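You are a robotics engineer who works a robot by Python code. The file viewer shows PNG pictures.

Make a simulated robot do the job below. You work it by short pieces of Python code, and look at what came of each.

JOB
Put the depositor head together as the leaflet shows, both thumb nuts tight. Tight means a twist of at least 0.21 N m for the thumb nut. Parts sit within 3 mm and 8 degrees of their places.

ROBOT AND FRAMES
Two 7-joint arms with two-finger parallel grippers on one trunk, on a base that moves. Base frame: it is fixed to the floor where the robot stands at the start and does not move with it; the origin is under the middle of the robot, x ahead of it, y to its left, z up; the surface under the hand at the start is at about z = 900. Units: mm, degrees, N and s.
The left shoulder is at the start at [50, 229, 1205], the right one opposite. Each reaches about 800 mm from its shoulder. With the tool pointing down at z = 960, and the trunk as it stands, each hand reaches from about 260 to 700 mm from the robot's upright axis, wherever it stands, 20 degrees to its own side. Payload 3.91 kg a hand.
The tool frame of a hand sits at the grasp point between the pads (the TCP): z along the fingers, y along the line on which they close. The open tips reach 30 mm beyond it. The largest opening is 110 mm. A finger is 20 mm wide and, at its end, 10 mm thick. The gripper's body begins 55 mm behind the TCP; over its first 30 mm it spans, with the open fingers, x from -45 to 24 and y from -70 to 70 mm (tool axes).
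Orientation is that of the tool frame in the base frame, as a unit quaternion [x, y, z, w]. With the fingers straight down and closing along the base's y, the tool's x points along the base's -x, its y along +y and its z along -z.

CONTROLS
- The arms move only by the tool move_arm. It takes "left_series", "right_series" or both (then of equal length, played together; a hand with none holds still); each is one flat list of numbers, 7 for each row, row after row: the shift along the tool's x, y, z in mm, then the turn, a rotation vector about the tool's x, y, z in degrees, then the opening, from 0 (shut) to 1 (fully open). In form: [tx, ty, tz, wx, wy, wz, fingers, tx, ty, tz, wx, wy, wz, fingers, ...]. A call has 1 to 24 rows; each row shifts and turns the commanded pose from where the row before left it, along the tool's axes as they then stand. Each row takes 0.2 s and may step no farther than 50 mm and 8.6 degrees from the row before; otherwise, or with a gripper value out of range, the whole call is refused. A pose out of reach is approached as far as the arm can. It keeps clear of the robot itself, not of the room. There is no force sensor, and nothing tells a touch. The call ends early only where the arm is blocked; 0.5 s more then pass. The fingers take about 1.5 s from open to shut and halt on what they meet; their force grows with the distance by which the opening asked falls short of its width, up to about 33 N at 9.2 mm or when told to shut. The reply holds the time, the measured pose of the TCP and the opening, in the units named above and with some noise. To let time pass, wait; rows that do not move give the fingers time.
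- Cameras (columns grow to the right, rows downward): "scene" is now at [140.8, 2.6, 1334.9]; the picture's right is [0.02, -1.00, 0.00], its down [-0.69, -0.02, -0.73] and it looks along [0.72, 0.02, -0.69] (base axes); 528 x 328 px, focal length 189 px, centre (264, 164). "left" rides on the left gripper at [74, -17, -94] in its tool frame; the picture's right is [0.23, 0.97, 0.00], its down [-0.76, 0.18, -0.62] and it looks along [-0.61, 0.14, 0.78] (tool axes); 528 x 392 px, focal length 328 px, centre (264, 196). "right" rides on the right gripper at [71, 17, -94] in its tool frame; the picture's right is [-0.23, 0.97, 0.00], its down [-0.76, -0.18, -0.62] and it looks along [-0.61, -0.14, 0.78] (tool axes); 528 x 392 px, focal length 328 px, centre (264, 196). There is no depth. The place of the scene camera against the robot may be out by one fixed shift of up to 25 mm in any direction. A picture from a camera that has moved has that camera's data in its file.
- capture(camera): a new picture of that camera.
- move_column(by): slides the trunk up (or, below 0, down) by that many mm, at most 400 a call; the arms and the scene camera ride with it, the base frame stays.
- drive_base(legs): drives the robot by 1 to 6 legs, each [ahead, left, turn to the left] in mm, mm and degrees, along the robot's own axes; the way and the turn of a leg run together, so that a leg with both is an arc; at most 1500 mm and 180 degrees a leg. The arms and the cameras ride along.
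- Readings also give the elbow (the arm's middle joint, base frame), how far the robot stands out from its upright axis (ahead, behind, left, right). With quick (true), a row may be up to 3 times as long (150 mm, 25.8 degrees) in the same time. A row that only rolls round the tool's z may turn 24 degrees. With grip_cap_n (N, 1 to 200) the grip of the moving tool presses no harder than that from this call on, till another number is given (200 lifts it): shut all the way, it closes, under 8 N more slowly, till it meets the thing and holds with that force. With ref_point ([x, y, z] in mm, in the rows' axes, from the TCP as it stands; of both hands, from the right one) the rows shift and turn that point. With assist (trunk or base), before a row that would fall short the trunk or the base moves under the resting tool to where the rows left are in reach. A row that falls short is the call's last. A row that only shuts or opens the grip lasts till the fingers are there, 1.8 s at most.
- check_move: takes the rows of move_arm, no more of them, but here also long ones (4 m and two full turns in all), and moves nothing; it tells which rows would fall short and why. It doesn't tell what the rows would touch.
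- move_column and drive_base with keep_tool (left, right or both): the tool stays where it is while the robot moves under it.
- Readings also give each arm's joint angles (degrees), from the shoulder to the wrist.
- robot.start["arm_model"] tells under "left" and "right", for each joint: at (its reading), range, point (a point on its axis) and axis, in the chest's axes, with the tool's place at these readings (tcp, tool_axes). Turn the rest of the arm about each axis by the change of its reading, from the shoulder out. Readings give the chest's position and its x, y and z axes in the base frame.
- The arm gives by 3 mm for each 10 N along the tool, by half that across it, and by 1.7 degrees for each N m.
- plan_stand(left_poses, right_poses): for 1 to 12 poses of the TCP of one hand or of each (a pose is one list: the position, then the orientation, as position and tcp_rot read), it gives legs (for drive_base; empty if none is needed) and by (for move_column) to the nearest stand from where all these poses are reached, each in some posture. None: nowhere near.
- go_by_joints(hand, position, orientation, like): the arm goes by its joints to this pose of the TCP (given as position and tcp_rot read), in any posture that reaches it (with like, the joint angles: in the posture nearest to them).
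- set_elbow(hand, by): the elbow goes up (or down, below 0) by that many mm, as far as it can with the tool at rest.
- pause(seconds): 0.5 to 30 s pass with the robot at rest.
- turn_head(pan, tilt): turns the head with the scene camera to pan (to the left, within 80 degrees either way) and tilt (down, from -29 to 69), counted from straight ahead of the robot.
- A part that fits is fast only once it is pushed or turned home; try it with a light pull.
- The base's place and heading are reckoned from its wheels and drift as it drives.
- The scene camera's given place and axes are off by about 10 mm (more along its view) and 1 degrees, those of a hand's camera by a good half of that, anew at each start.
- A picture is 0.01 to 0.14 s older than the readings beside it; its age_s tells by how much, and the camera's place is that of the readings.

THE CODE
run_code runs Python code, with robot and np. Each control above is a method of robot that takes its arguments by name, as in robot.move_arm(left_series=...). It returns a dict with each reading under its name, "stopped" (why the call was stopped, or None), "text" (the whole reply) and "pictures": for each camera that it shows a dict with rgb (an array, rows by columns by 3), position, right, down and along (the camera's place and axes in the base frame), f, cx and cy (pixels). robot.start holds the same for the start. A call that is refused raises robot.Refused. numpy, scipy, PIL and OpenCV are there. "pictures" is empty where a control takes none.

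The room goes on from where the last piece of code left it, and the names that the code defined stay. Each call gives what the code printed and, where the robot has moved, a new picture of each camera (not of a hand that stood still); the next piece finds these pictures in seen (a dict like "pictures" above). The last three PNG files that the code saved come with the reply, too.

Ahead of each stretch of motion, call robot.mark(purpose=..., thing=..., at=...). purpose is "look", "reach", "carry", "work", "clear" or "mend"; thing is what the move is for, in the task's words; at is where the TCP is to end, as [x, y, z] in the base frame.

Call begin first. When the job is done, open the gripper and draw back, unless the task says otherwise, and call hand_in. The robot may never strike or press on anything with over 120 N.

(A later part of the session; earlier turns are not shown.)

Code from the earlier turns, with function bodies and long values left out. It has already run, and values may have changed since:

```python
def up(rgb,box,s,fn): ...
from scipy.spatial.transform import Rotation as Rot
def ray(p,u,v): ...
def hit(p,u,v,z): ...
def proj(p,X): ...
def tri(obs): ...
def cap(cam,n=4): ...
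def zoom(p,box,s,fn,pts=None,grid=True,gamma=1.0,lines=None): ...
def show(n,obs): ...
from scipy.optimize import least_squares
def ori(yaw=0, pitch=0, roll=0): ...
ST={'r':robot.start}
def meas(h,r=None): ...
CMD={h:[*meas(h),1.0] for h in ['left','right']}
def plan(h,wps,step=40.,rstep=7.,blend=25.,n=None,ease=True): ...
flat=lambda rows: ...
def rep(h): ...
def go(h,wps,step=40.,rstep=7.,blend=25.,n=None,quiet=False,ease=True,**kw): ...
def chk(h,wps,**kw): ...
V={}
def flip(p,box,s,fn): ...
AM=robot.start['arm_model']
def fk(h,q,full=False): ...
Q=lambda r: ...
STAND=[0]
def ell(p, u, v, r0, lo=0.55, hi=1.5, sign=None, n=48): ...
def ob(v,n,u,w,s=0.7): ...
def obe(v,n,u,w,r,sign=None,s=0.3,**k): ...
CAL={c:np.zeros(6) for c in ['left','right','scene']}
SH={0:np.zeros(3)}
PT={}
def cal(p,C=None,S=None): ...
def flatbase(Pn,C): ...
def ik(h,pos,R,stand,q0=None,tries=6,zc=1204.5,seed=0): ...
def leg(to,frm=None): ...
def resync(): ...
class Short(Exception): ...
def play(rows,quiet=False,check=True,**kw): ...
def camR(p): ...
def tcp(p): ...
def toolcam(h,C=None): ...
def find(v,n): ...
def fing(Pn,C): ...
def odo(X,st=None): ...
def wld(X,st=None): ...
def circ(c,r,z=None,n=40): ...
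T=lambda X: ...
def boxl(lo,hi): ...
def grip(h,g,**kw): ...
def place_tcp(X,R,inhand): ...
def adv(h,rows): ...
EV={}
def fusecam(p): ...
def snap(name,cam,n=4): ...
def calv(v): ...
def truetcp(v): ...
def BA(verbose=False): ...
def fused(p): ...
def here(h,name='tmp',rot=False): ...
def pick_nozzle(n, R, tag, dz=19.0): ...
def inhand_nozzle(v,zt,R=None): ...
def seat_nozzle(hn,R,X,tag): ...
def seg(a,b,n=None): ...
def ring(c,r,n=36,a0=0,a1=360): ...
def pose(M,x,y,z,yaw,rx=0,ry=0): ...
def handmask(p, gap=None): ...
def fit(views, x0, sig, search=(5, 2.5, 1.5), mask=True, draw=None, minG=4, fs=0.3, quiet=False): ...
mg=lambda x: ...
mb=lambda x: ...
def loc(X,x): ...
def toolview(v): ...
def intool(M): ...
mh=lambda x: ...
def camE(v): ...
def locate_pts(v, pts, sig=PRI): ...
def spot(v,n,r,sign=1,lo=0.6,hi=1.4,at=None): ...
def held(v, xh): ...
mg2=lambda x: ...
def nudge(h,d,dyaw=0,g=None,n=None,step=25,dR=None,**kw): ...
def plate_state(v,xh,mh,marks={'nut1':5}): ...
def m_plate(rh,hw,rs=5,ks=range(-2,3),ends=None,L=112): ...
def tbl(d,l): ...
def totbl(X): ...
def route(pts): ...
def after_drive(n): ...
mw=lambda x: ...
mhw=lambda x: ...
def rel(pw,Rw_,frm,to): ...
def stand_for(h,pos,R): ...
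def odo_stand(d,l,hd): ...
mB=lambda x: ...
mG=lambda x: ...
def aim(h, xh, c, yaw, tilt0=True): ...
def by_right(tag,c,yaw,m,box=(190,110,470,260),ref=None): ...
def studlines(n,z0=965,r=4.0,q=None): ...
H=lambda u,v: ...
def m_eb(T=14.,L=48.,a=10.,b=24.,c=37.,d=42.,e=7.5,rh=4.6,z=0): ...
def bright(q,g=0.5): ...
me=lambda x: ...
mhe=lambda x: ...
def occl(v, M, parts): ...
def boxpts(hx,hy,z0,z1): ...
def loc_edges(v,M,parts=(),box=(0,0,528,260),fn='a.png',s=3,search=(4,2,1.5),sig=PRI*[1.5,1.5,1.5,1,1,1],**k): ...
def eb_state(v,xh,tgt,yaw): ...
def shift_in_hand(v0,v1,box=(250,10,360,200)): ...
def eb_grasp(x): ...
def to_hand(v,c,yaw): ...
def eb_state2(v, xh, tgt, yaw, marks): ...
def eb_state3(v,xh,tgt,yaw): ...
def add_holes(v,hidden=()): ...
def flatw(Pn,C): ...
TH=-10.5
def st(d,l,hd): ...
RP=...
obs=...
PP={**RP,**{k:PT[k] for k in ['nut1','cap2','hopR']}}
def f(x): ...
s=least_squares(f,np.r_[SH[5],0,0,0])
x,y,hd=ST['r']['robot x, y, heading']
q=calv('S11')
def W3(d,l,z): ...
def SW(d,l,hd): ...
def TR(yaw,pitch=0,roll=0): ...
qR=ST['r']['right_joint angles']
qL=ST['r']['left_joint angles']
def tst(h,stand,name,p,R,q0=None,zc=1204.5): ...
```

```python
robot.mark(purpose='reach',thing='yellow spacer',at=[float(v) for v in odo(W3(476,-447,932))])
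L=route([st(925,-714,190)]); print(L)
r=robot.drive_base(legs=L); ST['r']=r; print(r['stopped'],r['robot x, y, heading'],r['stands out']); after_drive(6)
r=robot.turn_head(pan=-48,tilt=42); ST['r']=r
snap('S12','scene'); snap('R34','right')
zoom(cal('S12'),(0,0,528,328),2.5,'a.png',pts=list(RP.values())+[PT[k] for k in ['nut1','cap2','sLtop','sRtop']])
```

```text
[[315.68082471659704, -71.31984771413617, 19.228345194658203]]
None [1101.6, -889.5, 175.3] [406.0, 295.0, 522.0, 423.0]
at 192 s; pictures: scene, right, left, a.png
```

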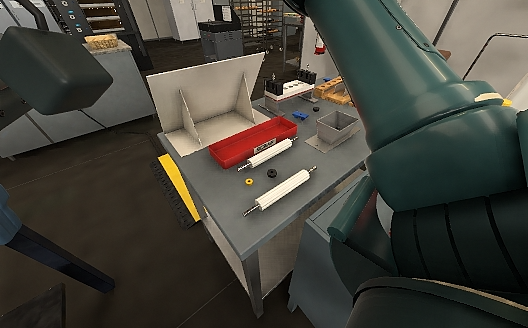

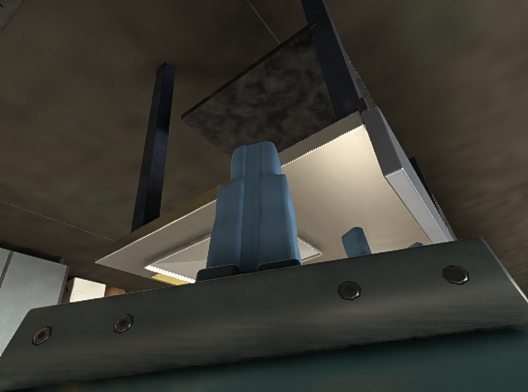

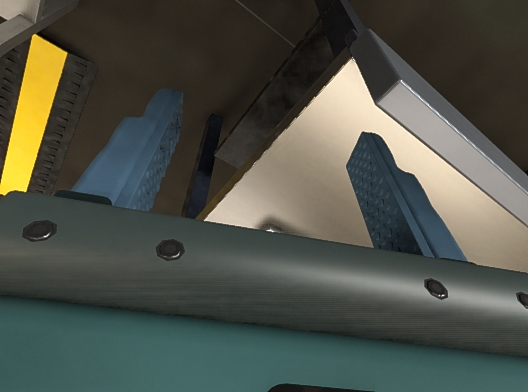

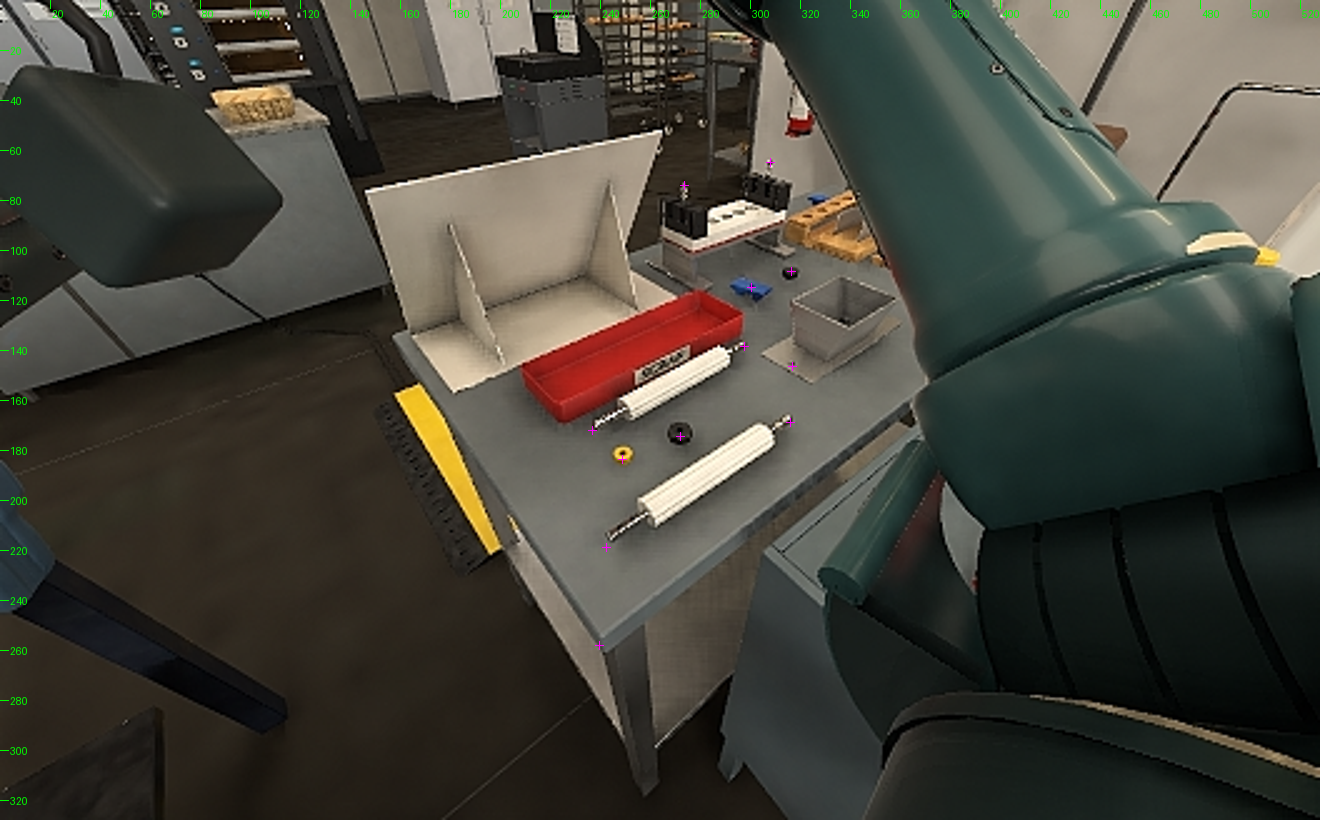

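```python
snap('S12','scene',8)
zoom(cal('S12'),(200,130,330,230),9,'a.png')
zoom(cal('S12'),(250,55,380,160),9,'b.png',pts=[PT[k] for k in ['nut1','cap2','sLtop','sRtop','hopR']])
```

```text
at 192 s; pictures: a.png, b.png
```

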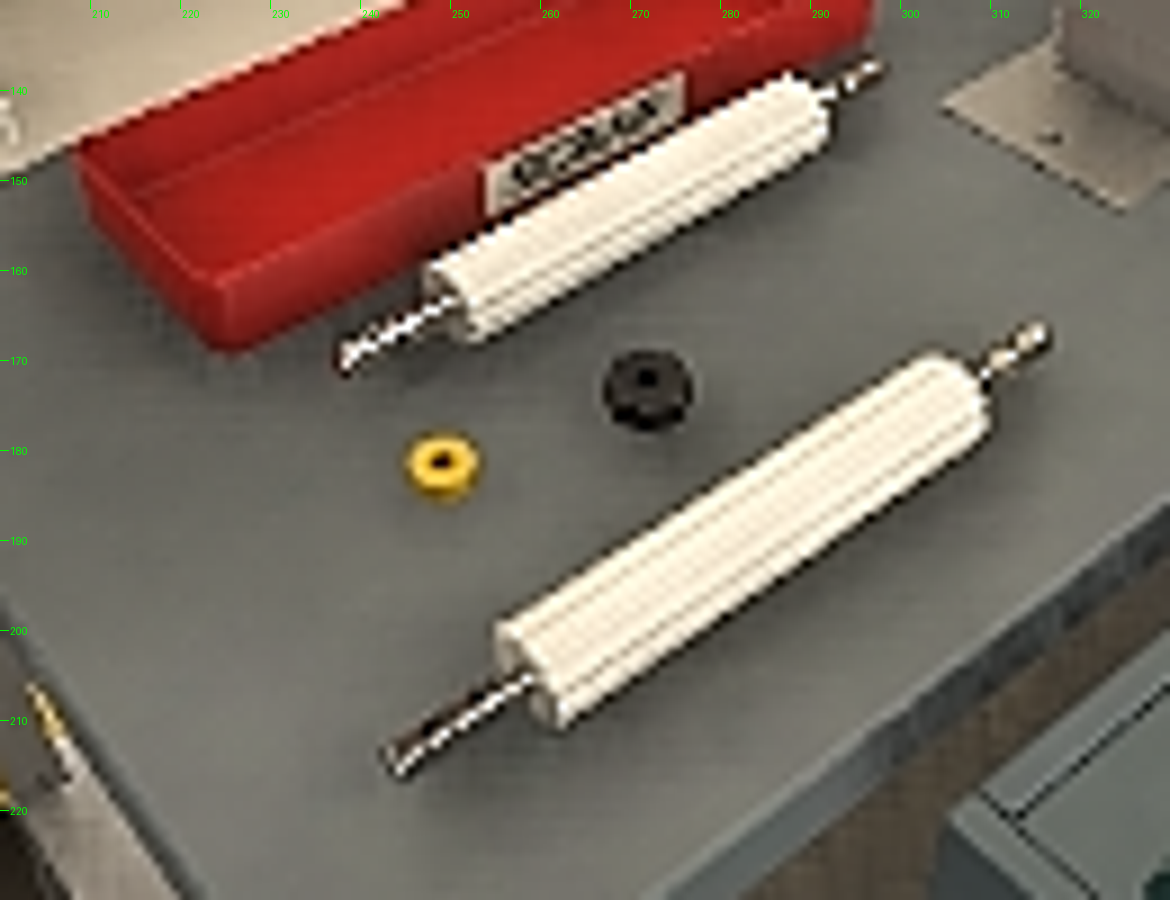

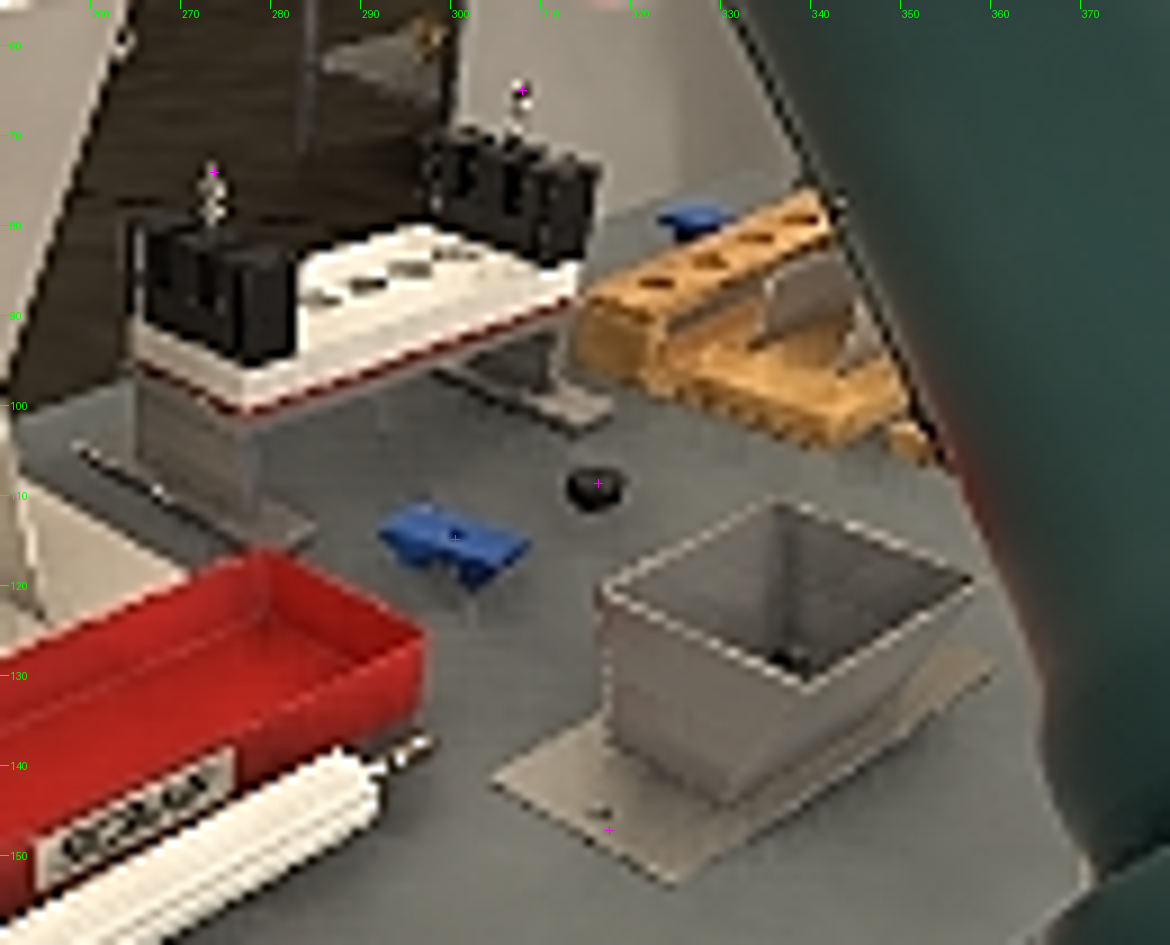

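```python
obs={'yel2':(249.1,181.2),'nut2':(271.9,172),'r2a':(243.6,214.8),'r2b':(315.7,167),'r1a':(238.2,170),'r1b':(297,137.3),'tabFR':(241.5,255.5),'nut1':(316.3,108.3),'cap2':(300.6,114.5),'sLtop':(307.9,64.3),'sRtop':(273.6,73.4)}
PP={**RP,**{k:PT[k] for k in ['nut1','cap2','sLtop','sRtop']}}
def f(x):
    S={**SH,6:x[:3]}; C={**CAL,'scene':CAL['scene']+np.r_[0,0,0,x[3:]]}
    q=cal(V['S12'],C,S); return np.r_[np.concatenate([(proj(q,PP[k])-obs[k])/(0.3 if k in PT else 1.2) for k in obs]),x[3:]/0.3]
s=least_squares(f,np.r_[SH[6],0,0,0]); print(s.x,np.round(s.fun,1))
SH[6]=s.x[:3].copy(); EV['S12']=np.r_[0,0,0,s.x[3:]]
x,y,hd=ST['r']['robot x, y, heading']; print('stand',totbl(wld([x,y,0])),hd+SH[6][2]-TH)
q=calv('S12'); RP2={}
for k in obs: RP2[k]=hit(q,*obs[k],PP[k][2]); print(k,totbl(RP2[k]),totbl(PP[k]))
for nm,u,v in [('hopflange',304.5,141.5),('hopflange',324.7,153.5),('hopflange',360.5,129.7),('hole',316.7,145.4),('bodybot',317.5,138.5),('bodybot',331.3,144.7)]: print(nm,totbl(hit(q,u,v,902.5)))
for z in (960,970,980):
  print('hoptop',z,[np.round(totbl(hit(q,u,v,z))).tolist() for u,v in [(316.3,120.5),(339.7,131.4),(358,119.3),(336.7,110.7)]])
for z in (930,940):
  print('tray',z,[np.round(totbl(hit(q,u,v,z))).tolist() for u,v in [(208.3,146.5),(224.5,161),(297.2,125.3),(279,115.5)]])
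print('traybot',[np.round(totbl(hit(q,u,v,900.5))).tolist() for u,v in [(225,169.5),(297,133.5)]])
print('cap',[np.round(totbl(hit(q,u,v,919))).tolist() for u,v in [(292,113.7),(297.5,110.8),(309,115.3),(303.3,118.5)]])
```

```text
[-37.1 -36.1   4.3  -0.    0.1  -0.1] [ 0.2  0.7  0.4  0.6 -0.2  1.1  0.4  0.4 -0.6  0.3  0.5  0.1 -0.5 -0.7 -0.2 -1.1 -0.4 -1.2 -0.2  0.9  0.9  0.6 -0.1  0.2 -0.2]
stand [ 919.2 -716.6] 190.08375254414167
yel2 [ 474.2 -445.5] [ 477.3 -446.8]
nut2 [ 494.2 -372.5] [ 497.7 -373.5]
r2a [ 566.7 -526.8] [ 569.4 -529.5]
r2b [ 565.9 -251.6] [ 568.2 -252.1]
r1a [ 421.4 -449.4] [ 421.3 -452.1]
r1b [ 411.7 -176.6] [ 413.8 -175.7]
tabFR [ 639.6 -583.1] [ 637.3 -583.2]
nut1 [297.   73.8] [294.6  76.2]
cap2 [297.2 -35.6] [294.4 -33.5]
sLtop [151.7 145.4] [154.6 141.6]
sRtop [149.1 -72.7] [151.7 -73.4]
hopflange [ 436.  -158.5]
hopflange [ 531.4 -158.1]
hopflange [526.1  82.4]
hole [ 482.1 -142.2]
bodybot [ 454.5 -104.3]
bodybot [513.9 -96.8]
hoptop 960 [[420.0, -86.0], [524.0, -83.0], [517.0, 45.0], [421.0, 43.0]]
hoptop 970 [[431.0, -101.0], [532.0, -98.0], [525.0, 26.0], [432.0, 24.0]]
hoptop 980 [[442.0, -116.0], [540.0, -114.0], [533.0, 7.0], [442.0, 5.0]]
tray 930 [[266.0, -472.0], [371.0, -467.0], [365.0, -129.0], [256.0, -130.0]]
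tray 940 [[280.0, -477.0], [382.0, -472.0], [376.0, -142.0], [270.0, -143.0]]
traybot [[376.0, -474.0], [376.0, -138.0]]
cap [[266.0, -59.0], [262.0, -19.0], [326.0, -11.0], [329.0, -52.0]]
at 192 s; pictures: none, as the robot has not moved
```

```python
def TO_(yaw,pitch=0,roll=0): return ori(yaw+TH-SH[STAND[0]][2],pitch,roll)   # tool orientation, table yaw -> odometry
def O3(d,l,z): return odo(W3(d,l,z))
def tip(P,R,a): return np.asarray(P)-R.apply([0,0,a])
Rn=TO_(115,16)
pn=tip(O3(494.2,-372.5,908),Rn,28)
hov=tip(pn,Rn,60)
resync()
wp=[(O3(560,-520,1130),TO_(170,17),0.3),(hov,Rn,0.47)]
chk('right',wp,step=45,rstep=8)
print(CMD['right'][0],CMD['right'][2])
```

```text
every row is in reach
[ 778.5 -841.1 1221.4] 0.0
at 192 s; pictures: scene
```

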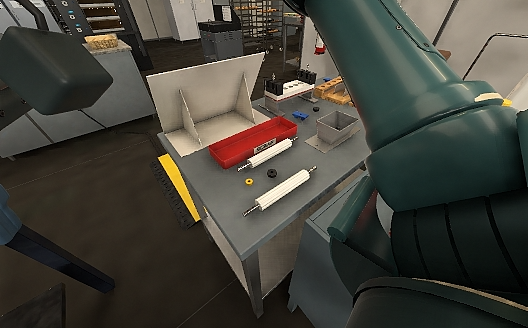

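```python
robot.mark(purpose='reach',thing='thumb nut',at=[float(v) for v in pn])
go('right',wp,step=45,rstep=8)
p=here('right','R35'); snap('R35','right',6)
zoom(cal('R35'),(0,0,528,392),2.4,'a.png',pts=[RP2[k] for k in RP2])
print(ST['r']['right_joint angles'],ST['r']['chest position'])
```

```text
right at [ 781.6 -470.3  991.5] err [-0.7  1.8 -1.1] rot err [ 0.2 -0.  -0.1] gap 51.5 J [105.6, 81.4, -113.2, 126.6, -106.7, 90.6, -59.3] elb [1031.9, -346.7, 1213.3] t 195.8
[105.6, 81.4, -113.2, 126.6, -106.7, 90.6, -59.3] [1099.5, -886.9, 1204.4]
at 196 s; pictures: scene, right, a.png
```

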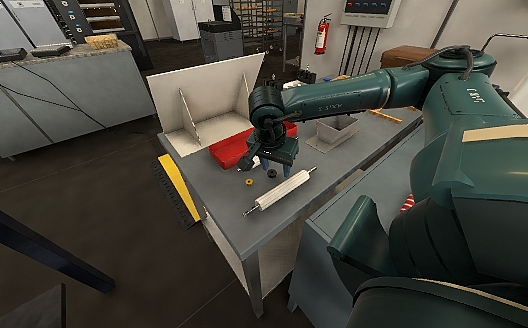

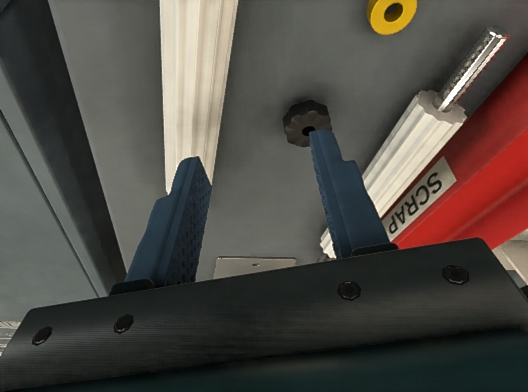

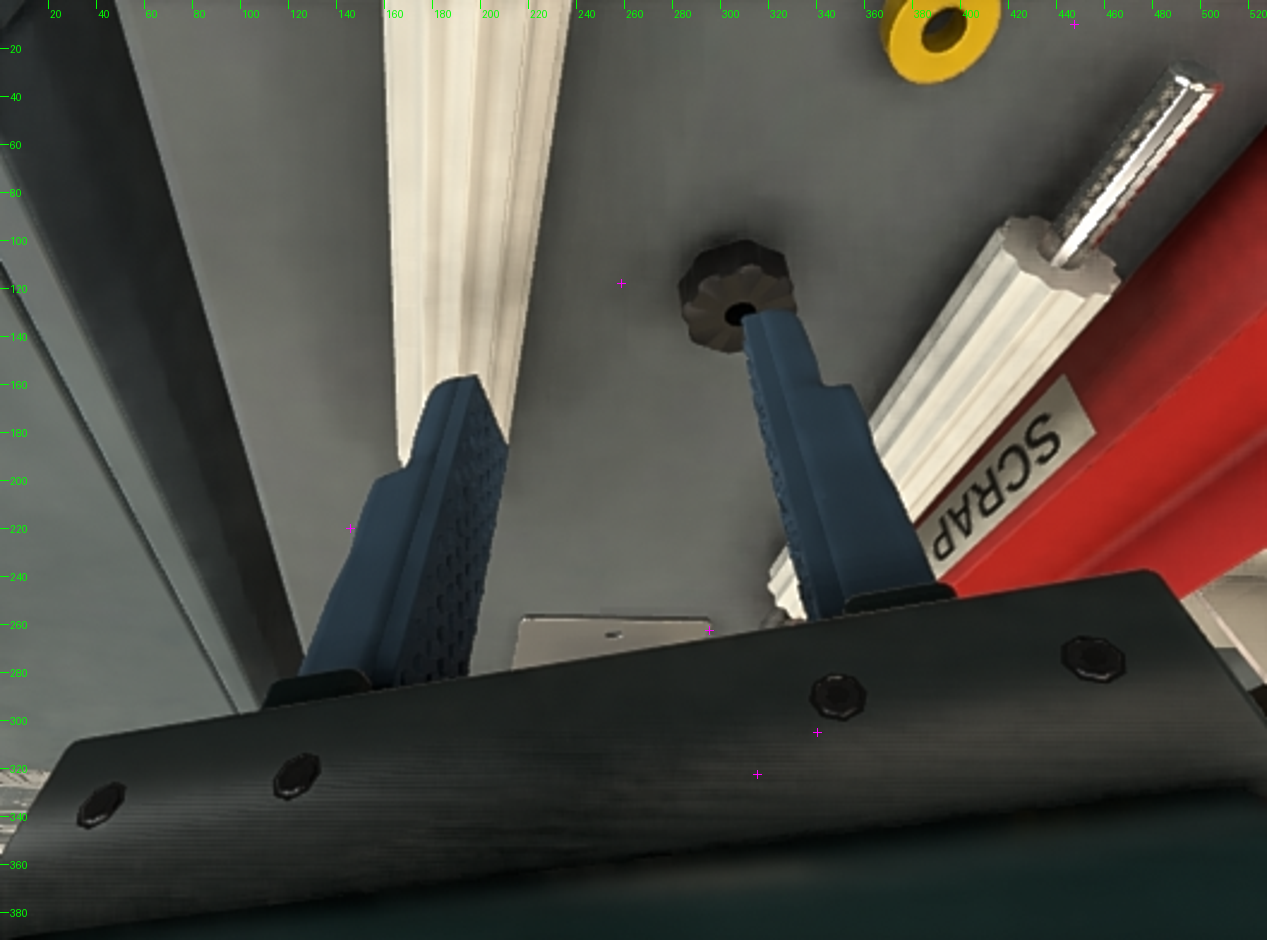

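```python
print({k:V[k].get('head') for k in V if k.startswith('S')})
q=cal('R35')
oh={'nut2':(308.3,130.3,915.7),'yel2':(393.5,11.5,907),'r1a':(498,32,917.5),'hopR':(255.5,264.3,902.5)}
for k,(u,v,z) in oh.items(): print(k,totbl(hit(q,u,v,z)),totbl(RP2.get(k,W3(482.1,-142.2,902))))
print('hopfl',totbl(hit(q,217,256.5,902.5)),totbl(hit(q,296,258,902.5)))
print(Rot.from_euler('z',-TH,degrees=True).apply(CAL['shift']))
zoom(q,(270,85,350,160),12,'a.png',gamma=0.5); zoom(q,(350,0,520,130),7,'b.png')
```

```text
{'S0': None, 'S1': None, 'S2': None, 'S3': -35.9, 'S4': -35.9, 'S5': -35.9, 'S6': -115.9, 'S7': -115.9, 'S8': -37.7, 'S9': -37.7, 'S10': -38.8, 'S11': 155.9, 'S12': 175.3}
nut2 [ 461.4 -367.7] [ 494.2 -372.5]
yel2 [ 440.9 -440.5] [ 474.2 -445.5]
r1a [ 389.6 -445.2] [ 421.4 -449.4]
hopR [ 448.8 -138.1] [ 482.1 -142.2]
hopfl [ 497.1 -156.6] [ 403.6 -158.4]
[-16.    1.7  -3.5]
at 196 s; pictures: a.png, b.png
```

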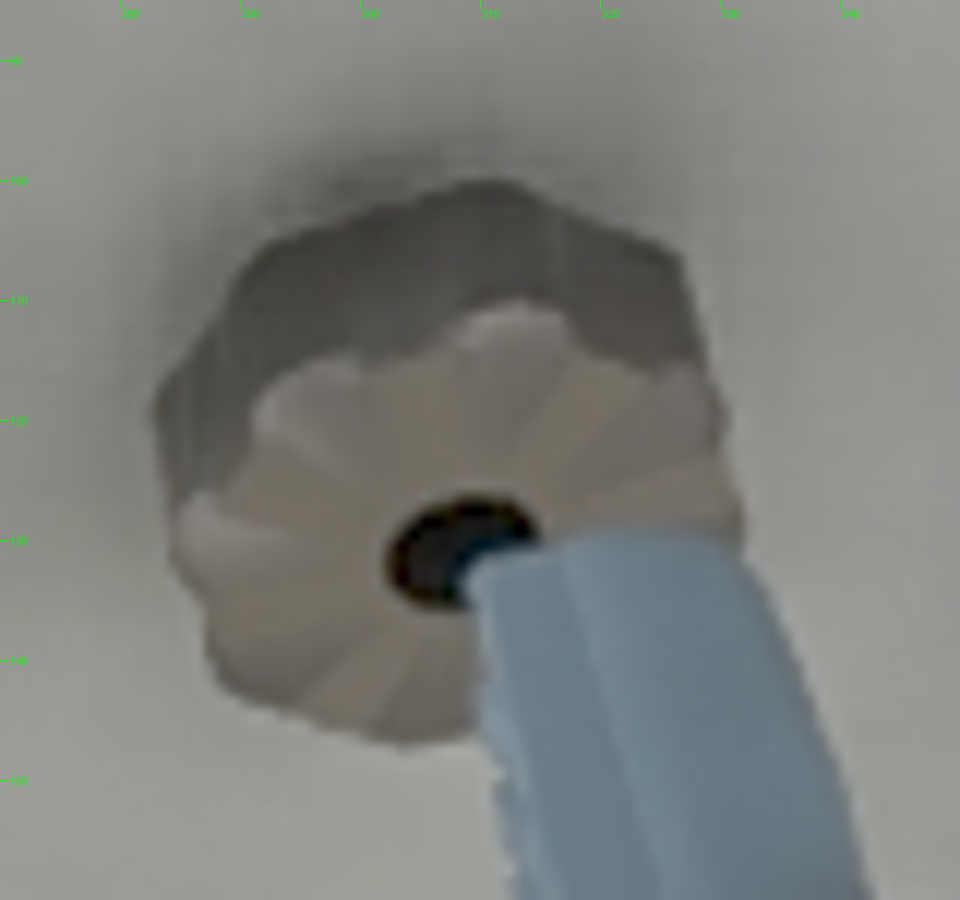

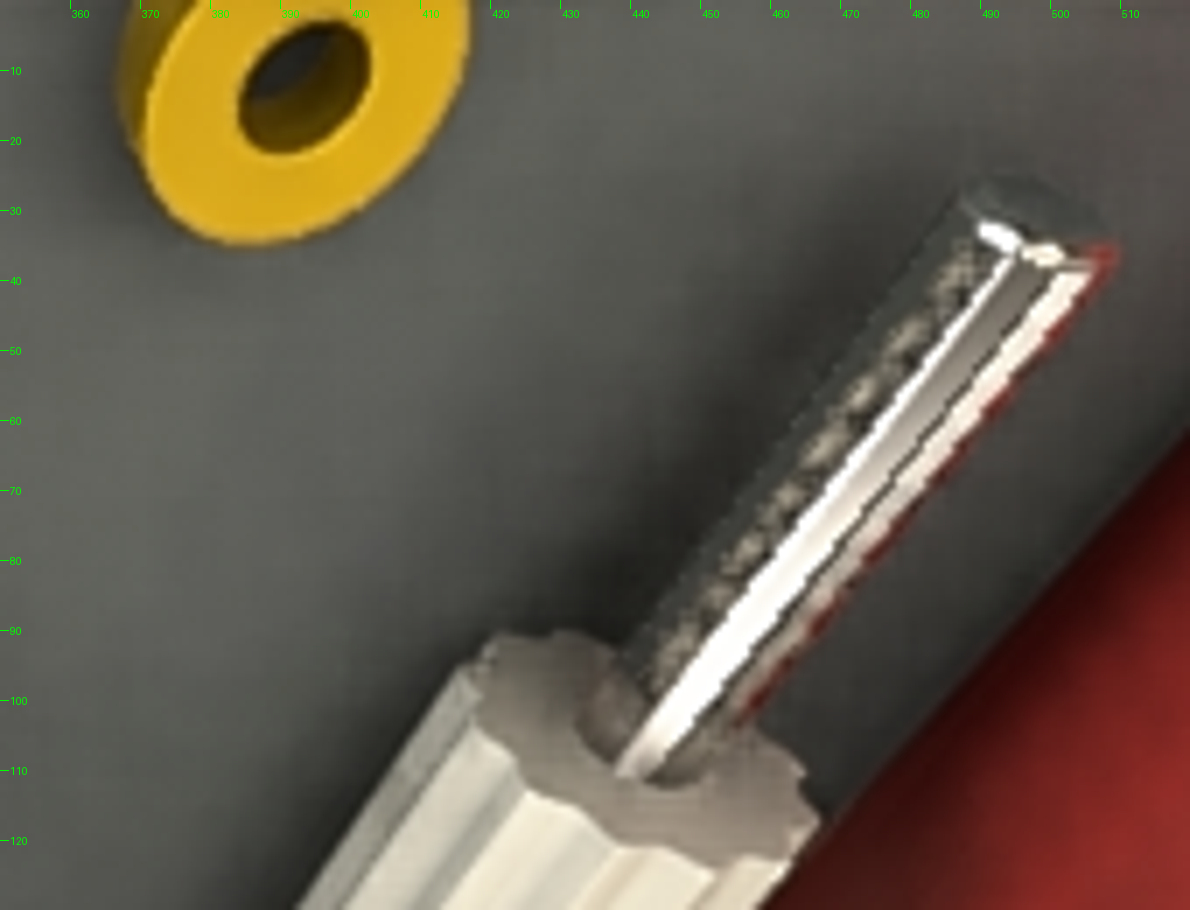

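```python
for k in ['S11','S12']: V[k]['head']=-15.
_snap4=snap
def snap(name,cam,n=4):
    p=_snap4(name,cam,n)
    if cam=='scene': p['head']=-15.
    return p
s=least_squares(f,np.r_[SH[6],0,0,0]); print(s.x,np.round(s.fun,1))
SH[6]=s.x[:3].copy(); EV['S12']=np.r_[0,0,0,s.x[3:]]
x,y,hd=ST['r']['robot x, y, heading']; print('stand',totbl(wld([x,y,0])),hd+SH[6][2]-TH)
q=cal('R35')
for k,(u,v,z) in oh.items(): print(k,totbl(hit(q,u,v,z)),totbl(RP2.get(k,W3(482.1,-142.2,902))))
qR=ST['r']['right_joint angles']
for stand in [(950,-720,190),(912,-712,190),(912,-712,200)]:
    print(stand)
    R=TR(115,16); tst('right',stand,'nut',tip(W3(372,-72,908),R,28),R)
    R=TR(115,0); tst('right',stand,'yel',tip(W3(398,-112,904),R,28),R)
    R=TR(115,8); tst('right',stand,'yel8',tip(W3(398,-112,904),R,28),R)
```

```text
[ -7.3 -48.2   4.3  -0.    0.1  -0.1] [ 0.2  0.7  0.4  0.6 -0.2  1.1  0.4  0.4 -0.6  0.3  0.5  0.1 -0.5 -0.7 -0.2 -1.1 -0.4 -1.2 -0.2  0.9  0.9  0.6 -0.1  0.2 -0.2]
stand [ 950.6 -723.1] 190.0837533775757
nut2 [ 492.8 -374.2] [ 494.2 -372.5]
yel2 [ 472.4 -447.1] [ 474.2 -445.5]
r1a [ 421.1 -451.7] [ 421.4 -449.4]
hopR [ 480.3 -144.6] [ 482.1 -142.2]
(950, -720, 190)
right nut        e=   0.0 [79, 61, -95, 26, -90, 67, -138] elbow [654.0, -274.0] 1171
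right yel        e=   0.3 [79, 53, -104, 8, -69, 81, -151] elbow [626.0, -304.0] 1163
right yel8       e=   0.0 [84, 68, -103, 41, -83, 71, -131] elbow [683.0, -250.0] 1187
(912, -712, 190)
right nut        e=   0.0 [84, 74, -102, 50, -93, 65, -126] elbow [673.0, -224.0] 1189
right yel        e=   0.0 [81, 74, -97, 45, -81, 77, -134] elbow [669.0, -226.0] 1186
right yel8       e=   0.0 [80, 79, -95, 59, -91, 72, -124] elbow [694.0, -213.0] 1189
(912, -712, 200)
right nut        e=   0.0 [39, 91, -61, 57, -90, 62, -126] elbow [668.0, -227.0] 1203
right yel        e=   0.0 [25, 90, -45, 52, -77, 74, -135] elbow [664.0, -229.0] 1200
right yel8       e=   0.0 [60, 95, -82, 65, -85, 67, -125] elbow [686.0, -220.0] 1211
at 196 s; pictures: none, as the robot has not moved
```

```python
q=cal('R35')
nut2=hit(q,308.6,130.8,915.7); print(totbl(nut2))
yel2=hit(q,393.4,12.4,907); print(totbl(yel2))
# sizes
for nm,a,b,z in [('nut',(284.7,131),(330.5,120),915.7),('yel',(371,18),(417,4),907)]:
    print(nm,np.linalg.norm(hit(q,*a,z)-hit(q,*b,z)))
x=fit([(q,lambda x:np.concatenate([ring([x[0],x[1],x[2]],x[3],40),ring([x[0],x[1],x[2]],x[4],24),ring([x[0],x[1],900.5],x[3],10,150,210)]))],[*yel2,12,4.5],[3,3,1.5,2,1],draw={0:((350,0,430,50),12,'a.png')})
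print(totbl(x[:2]))
```

```text
[ 492.5 -373.8]
[ 472.2 -446.7]
nut 28.77818744885358
yel 21.65066567002931
fit [ 737.96 -532.04  906.98   10.96    4.48] +- [0.69 0.66 1.42 0.11 0.06] [(50, 0.1)]
[ 472.1 -446.6]
at 196 s; pictures: a.png
```

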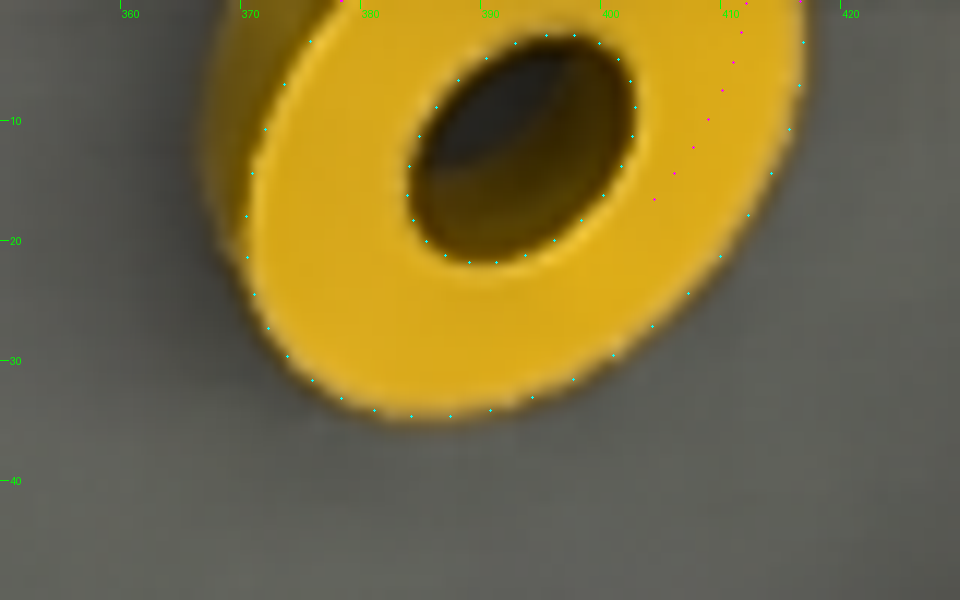

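```python
Rn=TO_(115,16)
pn=tip(odo([nut2[0],nut2[1],908]),Rn,27.5)
robot.mark(purpose='reach',thing='thumb nut',at=[float(v) for v in pn])
go('right',[(tip(pn,Rn,32),Rn,0.44),(pn,Rn,0.42)],step=22,blend=18)
p=here('right','R36'); print(CMD['right'][0]-pn)
zoom(cal('R36'),(150,40,400,240),4,'a.png',pts=[nut2],gamma=0.7)
```

```text
right at [ 747.6 -444.6  933.8] err [-1.  -2.4 -0.6] rot err [ 0.2 -0.1 -0.1] gap 46.8 J [100.1, 75.7, -118.9, 114.6, -110.8, 78.8, -62.0] elb [1000.1, -351.9, 1211.9] t 197.2
[-0.7 -1.9 -0.6]
at 197 s; pictures: scene, right, a.png
```

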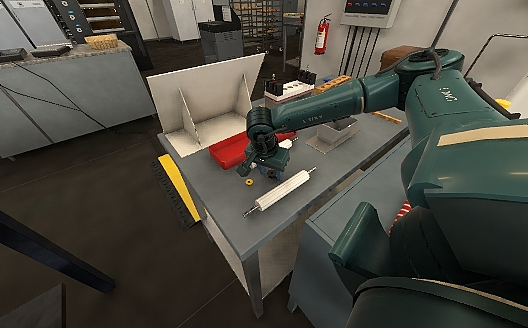

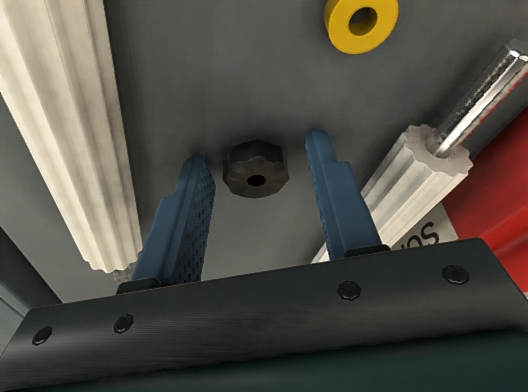

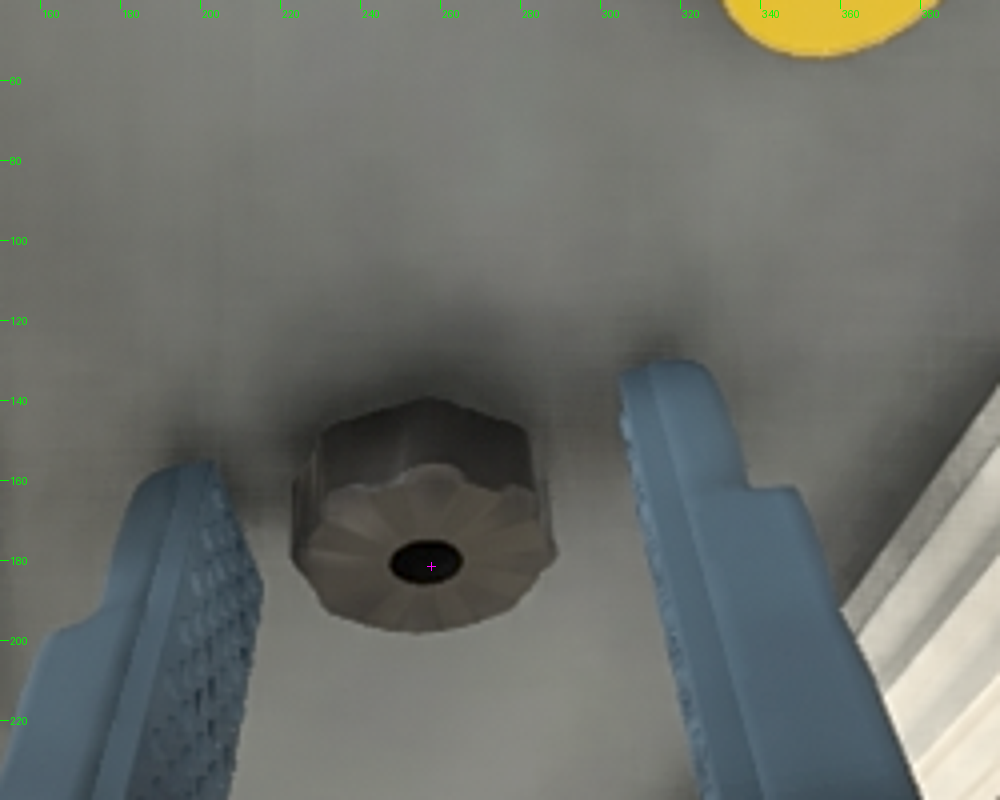

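```python
grip('right',0.0)
p=here('right','R37'); g0,Rg=CMD['right'][0].copy(),CMD['right'][1]
q=cal('R37'); zoom(q,(190,110,330,220),7,'a.png',gamma=0.6)
off=odo([nut2[0],nut2[1],908])-g0; print(off, ST['r']['right_finger_gap'])
S1=O3(366,-90,908)
pl=S1-off
wp=[(g0+[0,0,70],Rn,0),(O3(385,-175,1015),Rn,0),(pl+[0,0,62],Rn,0),(pl+[0,0,14],Rn,0)]
chk('right',wp,step=35)
```

```text
gap 26.7 t 198.0
[ -0.6   9.4 -25.9] 26.7
every row is in reach
at 198 s; pictures: scene, right, a.png
```

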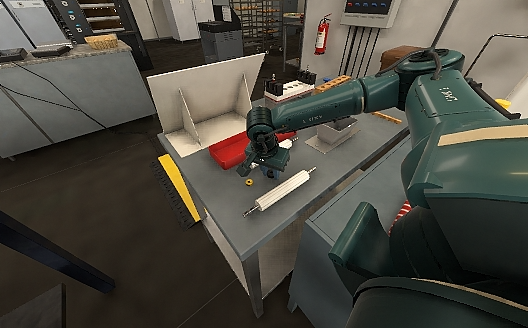

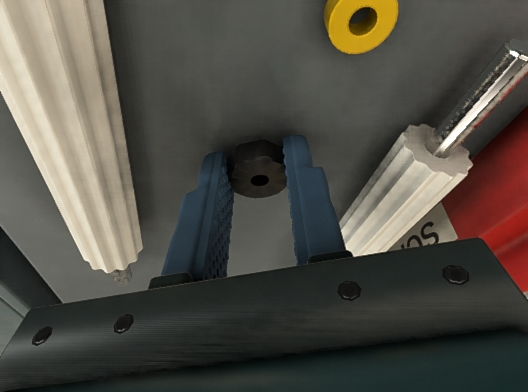

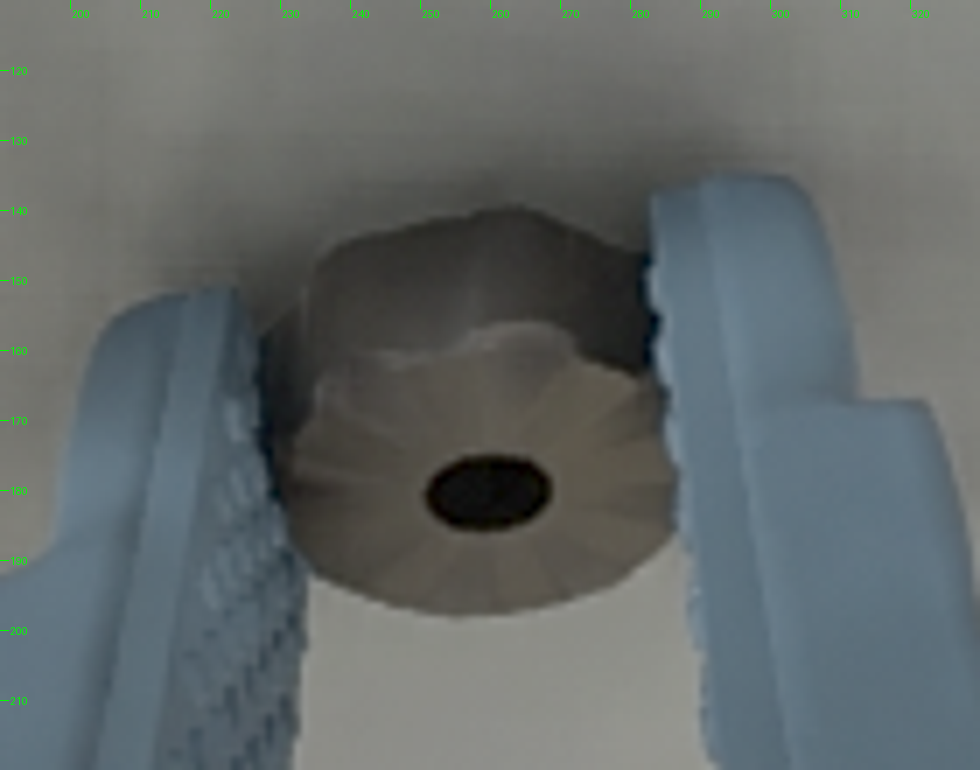

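```python
robot.mark(purpose='carry',thing='thumb nut',at=[float(v) for v in pl])
wp=[(g0+[0,0,70],Rn,0),(O3(385,-175,1015),Rn,0),(pl+[0,0,66],Rn,0),(pl+[0,0,35],Rn,0)]
go('right',wp,step=38)
here('right','R38'); snap('S13','scene')
zoom(cal('R38'),(0,0,528,330),2.4,'a.png',pts=[PT['cap2'],PT['nut1'],W3(366,-90,900.5),W3(431,-101,970),W3(378,-140,937)],gamma=0.7)
zoom(cal('S13'),(250,55,380,160),9,'b.png')
```

```text
right at [ 699.1 -137.3  971.2] err [1.2 0.2 2.3] rot err [0.2 0.  0. ] gap 26.6 J [94.4, 64.0, -115.4, 36.9, -83.9, 67.9, -130.8] elb [942.5, -372.4, 1205.8] t 201.2
at 201 s; pictures: scene, right, a.png, b.png
```

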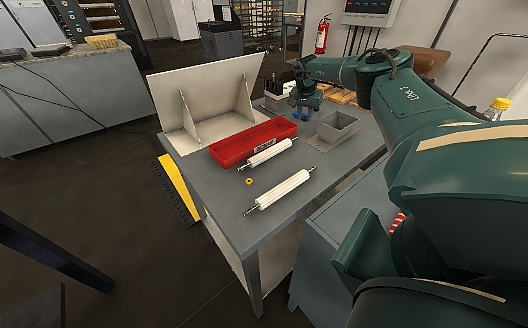

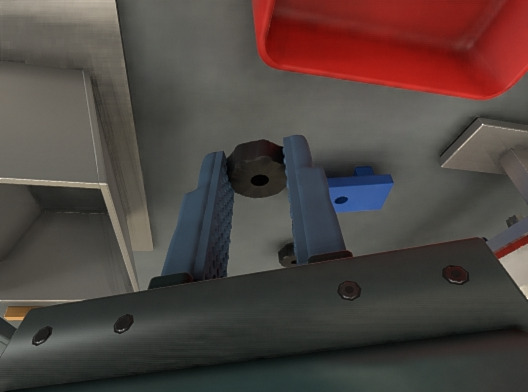

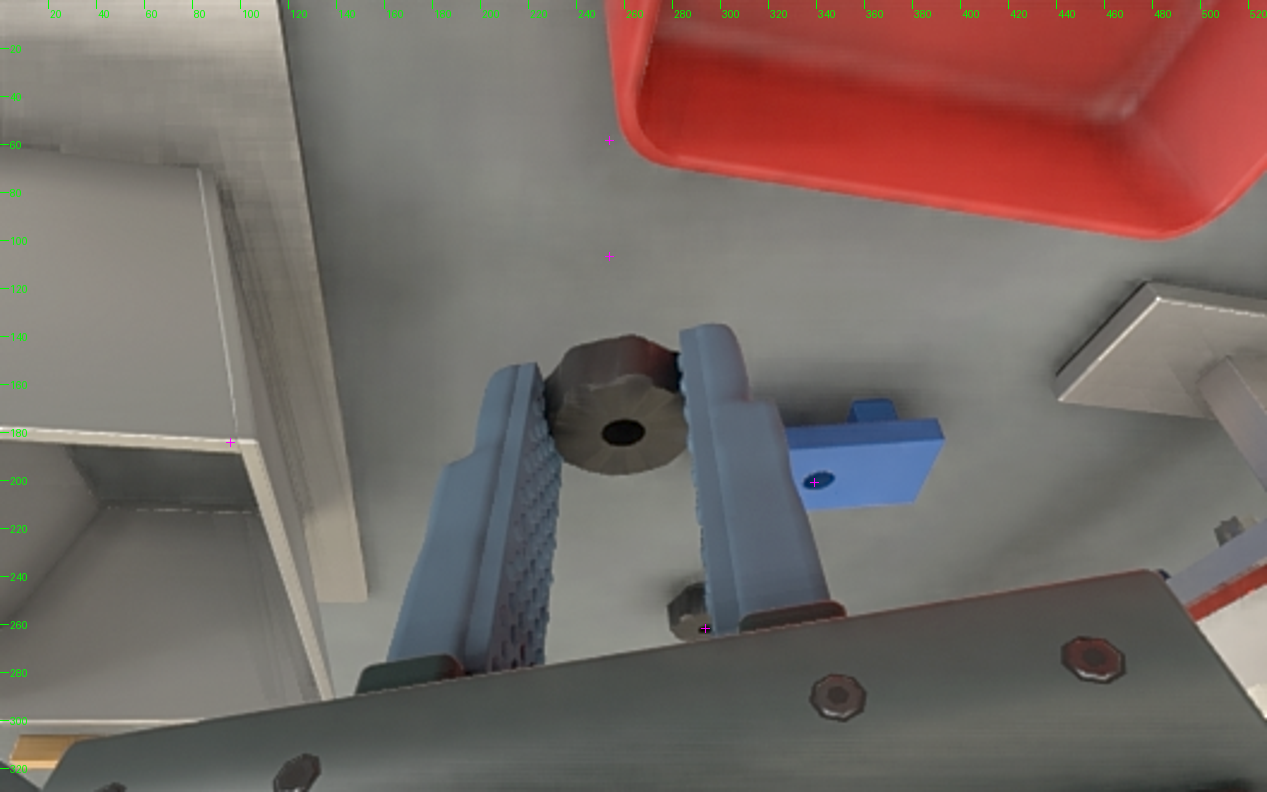

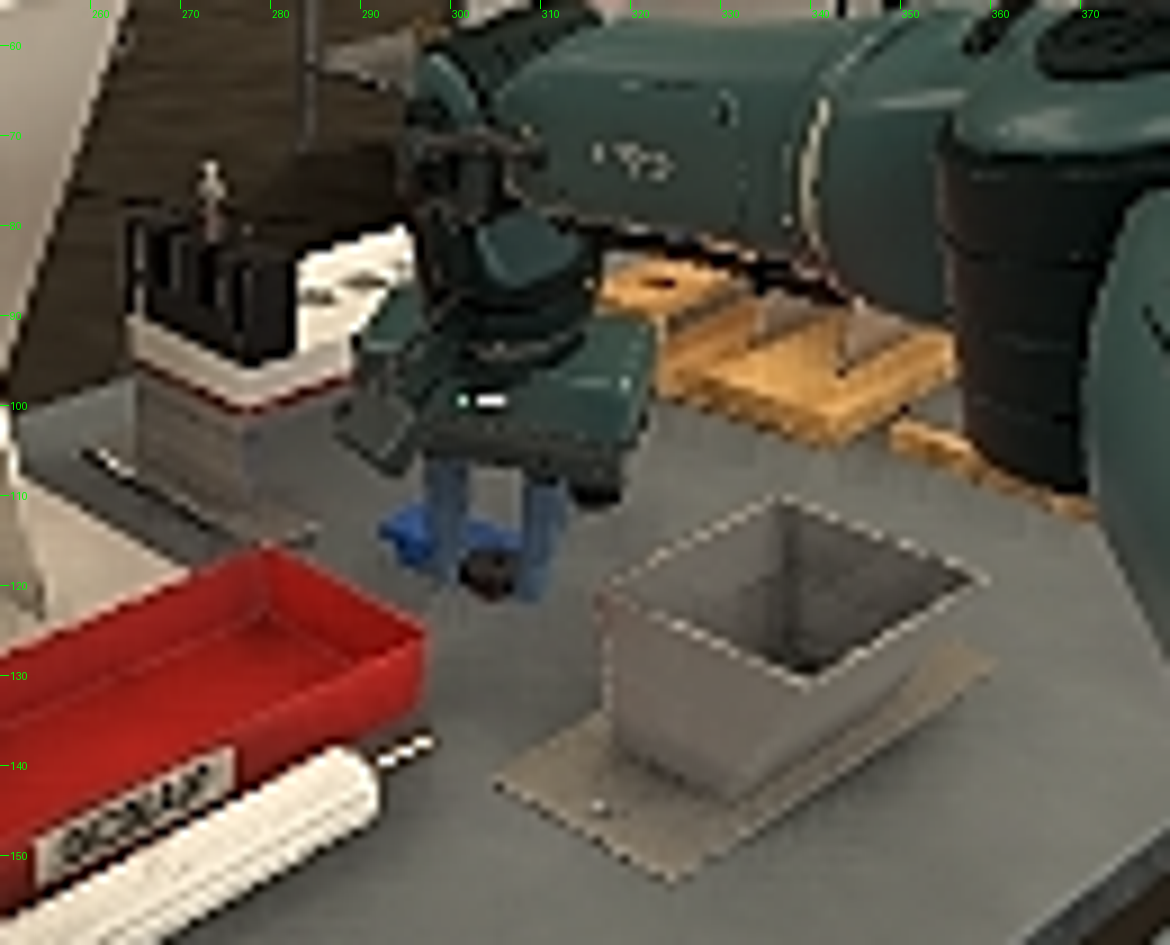

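```python
EV['S13']=EV['S12']
X,e=tri([(cal('R38'),107,183),(calv('S13'),316.2,120.7)]); print('hop corner',totbl(X),X[2],e)
X,e=tri([(cal('R38'),266,63),(calv('S13'),297,125.3)]); print('tray corner',totbl(X),X[2],e)
q=cal('R38')
print('flange',totbl(hit(q,116,0,902.5)),totbl(hit(q,152.5,250,902.5)))
print('body bottom corner',totbl(hit(q,89,70.5,902.5)))
for z in (965,970,975): print(z,[totbl(hit(q,u,v,z)).round(1).tolist() for u,v in [(107,183),(0,177.5),(139,289)]])
for pt in [(24,58,-55),(24,70,-55),(-45,70,-55),(24,-70,-55),(13,40,-40),(13,-40,-40)]:
    X=wld(pl+Rn.apply(pt)); print(pt,totbl(X).round(),X[2].round())
```

```text
hop corner [428.6 -97.3] 965.9055540337538 [[0.1, -0.8], [0.0, -0.1]]
tray corner [ 373.1 -139.1] 936.5861767617414 [[0.6, -0.6], [0.1, -0.0]]
flange [ 431.7 -135.1] [428.   85.9]
body bottom corner [ 448.1 -100.2]
965 [[429.0, -95.6], [465.5, -94.4], [426.0, 17.9]]
970 [[427.1, -102.3], [461.4, -101.1], [424.3, 4.4]]
975 [[425.2, -108.9], [457.3, -107.8], [422.6, -9.1]]
(24, 58, -55) [ 333. -158.] 980.0
(24, 70, -55) [ 322. -163.] 980.0
(-45, 70, -55) [ 294. -103.] 999.0
(24, -70, -55) [ 449. -104.] 980.0
(13, 40, -40) [ 343. -137.] 969.0
(13, -40, -40) [ 415. -103.] 969.0
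at 201 s; pictures: none, as the robot has not moved
```

```python
go('right',[(pl+[0,0,0.3],Rn,0)],step=14)
p=here('right','R39'); print(CMD['right'][0]-pl)
zoom(cal('R39'),(150,60,400,260),4,'a.png',gamma=0.7)
```

```text
right at [ 696.4 -138.7  935. ] err [-1.5 -1.2  0.8] rot err [ 0.1 -0.   0. ] gap 26.6 J [87.6, 61.6, -114.0, 33.0, -80.6, 63.8, -132.0] elb [930.2, -377.3, 1187.7] t 202.6
[-1.1 -1.2  1.1]
at 203 s; pictures: scene, right, a.png
```

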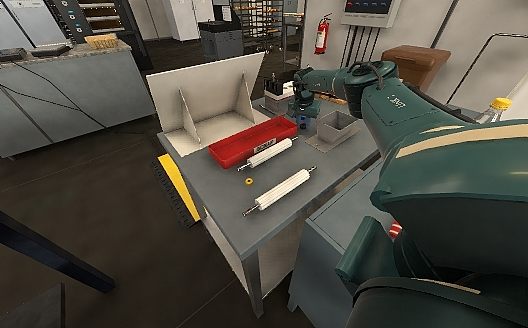

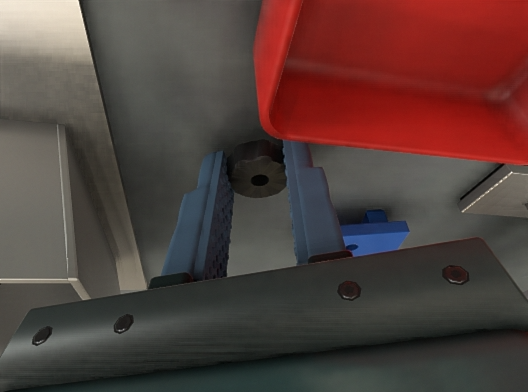

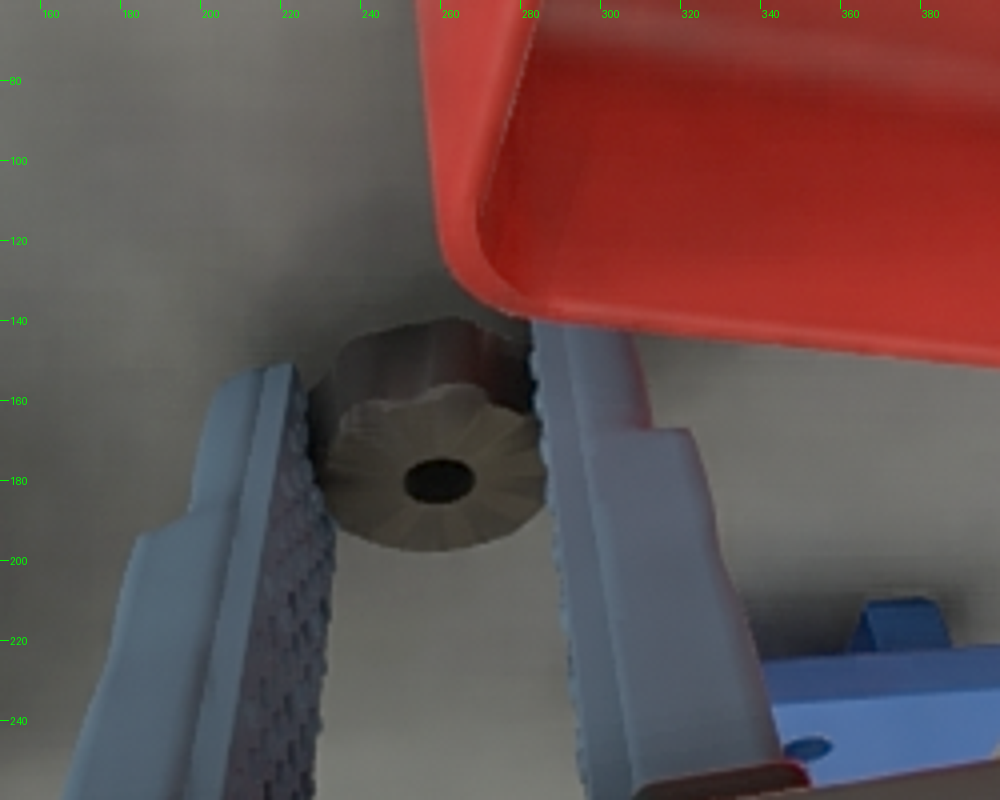

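```python
def m_yel(v):
    q=cal(v)
    def mod(x):
        d=q['position'][:2]-x[:2]; a=np.degrees(np.arctan2(d[1],d[0]))
        return np.concatenate([ring([x[0],x[1],x[2]],x[3],40),ring([x[0],x[1],x[2]],x[4],24),ring([x[0],x[1],x[2]-x[5]],x[3],14,a-60,a+60),ring([x[0],x[1],x[2]-x[5]],x[4],8,a+140,a+220)])
    return q,mod
xy=fit([m_yel('R35'),m_yel('R36')],[*yel2,11,4.5,7],[3,3,3,1,1,3],draw={0:((350,0,430,50),10,'a.png'),1:((310,0,410,65),10,'b.png')})
print(totbl(xy[:2]),xy[2]-xy[5])
nudge('right',[0,0,-1.2],n=1)
robot.mark(purpose='clear',thing='thumb nut',at=[float(v) for v in pl+[0,0,70]])
grip('right',0.345)
p=here('right','R40'); nutR=hit(cal('R40'),*ell(V['R40'],259.5,180,9)[0],915.5); print('nut now',totbl(nutR))
```

```text
fit [ 740.21 -534.2   911.56   10.64    4.32    7.23] +- [0.29 0.3  0.65 0.07 0.05 0.16] [(61, 0.11), (21, 0.5)]
[ 474.7 -448.3] 904.3273555943043
gap 37.9 t 203.7
nut now [364.1 -91.9]
at 204 s; pictures: scene, right, a.png, b.png
```

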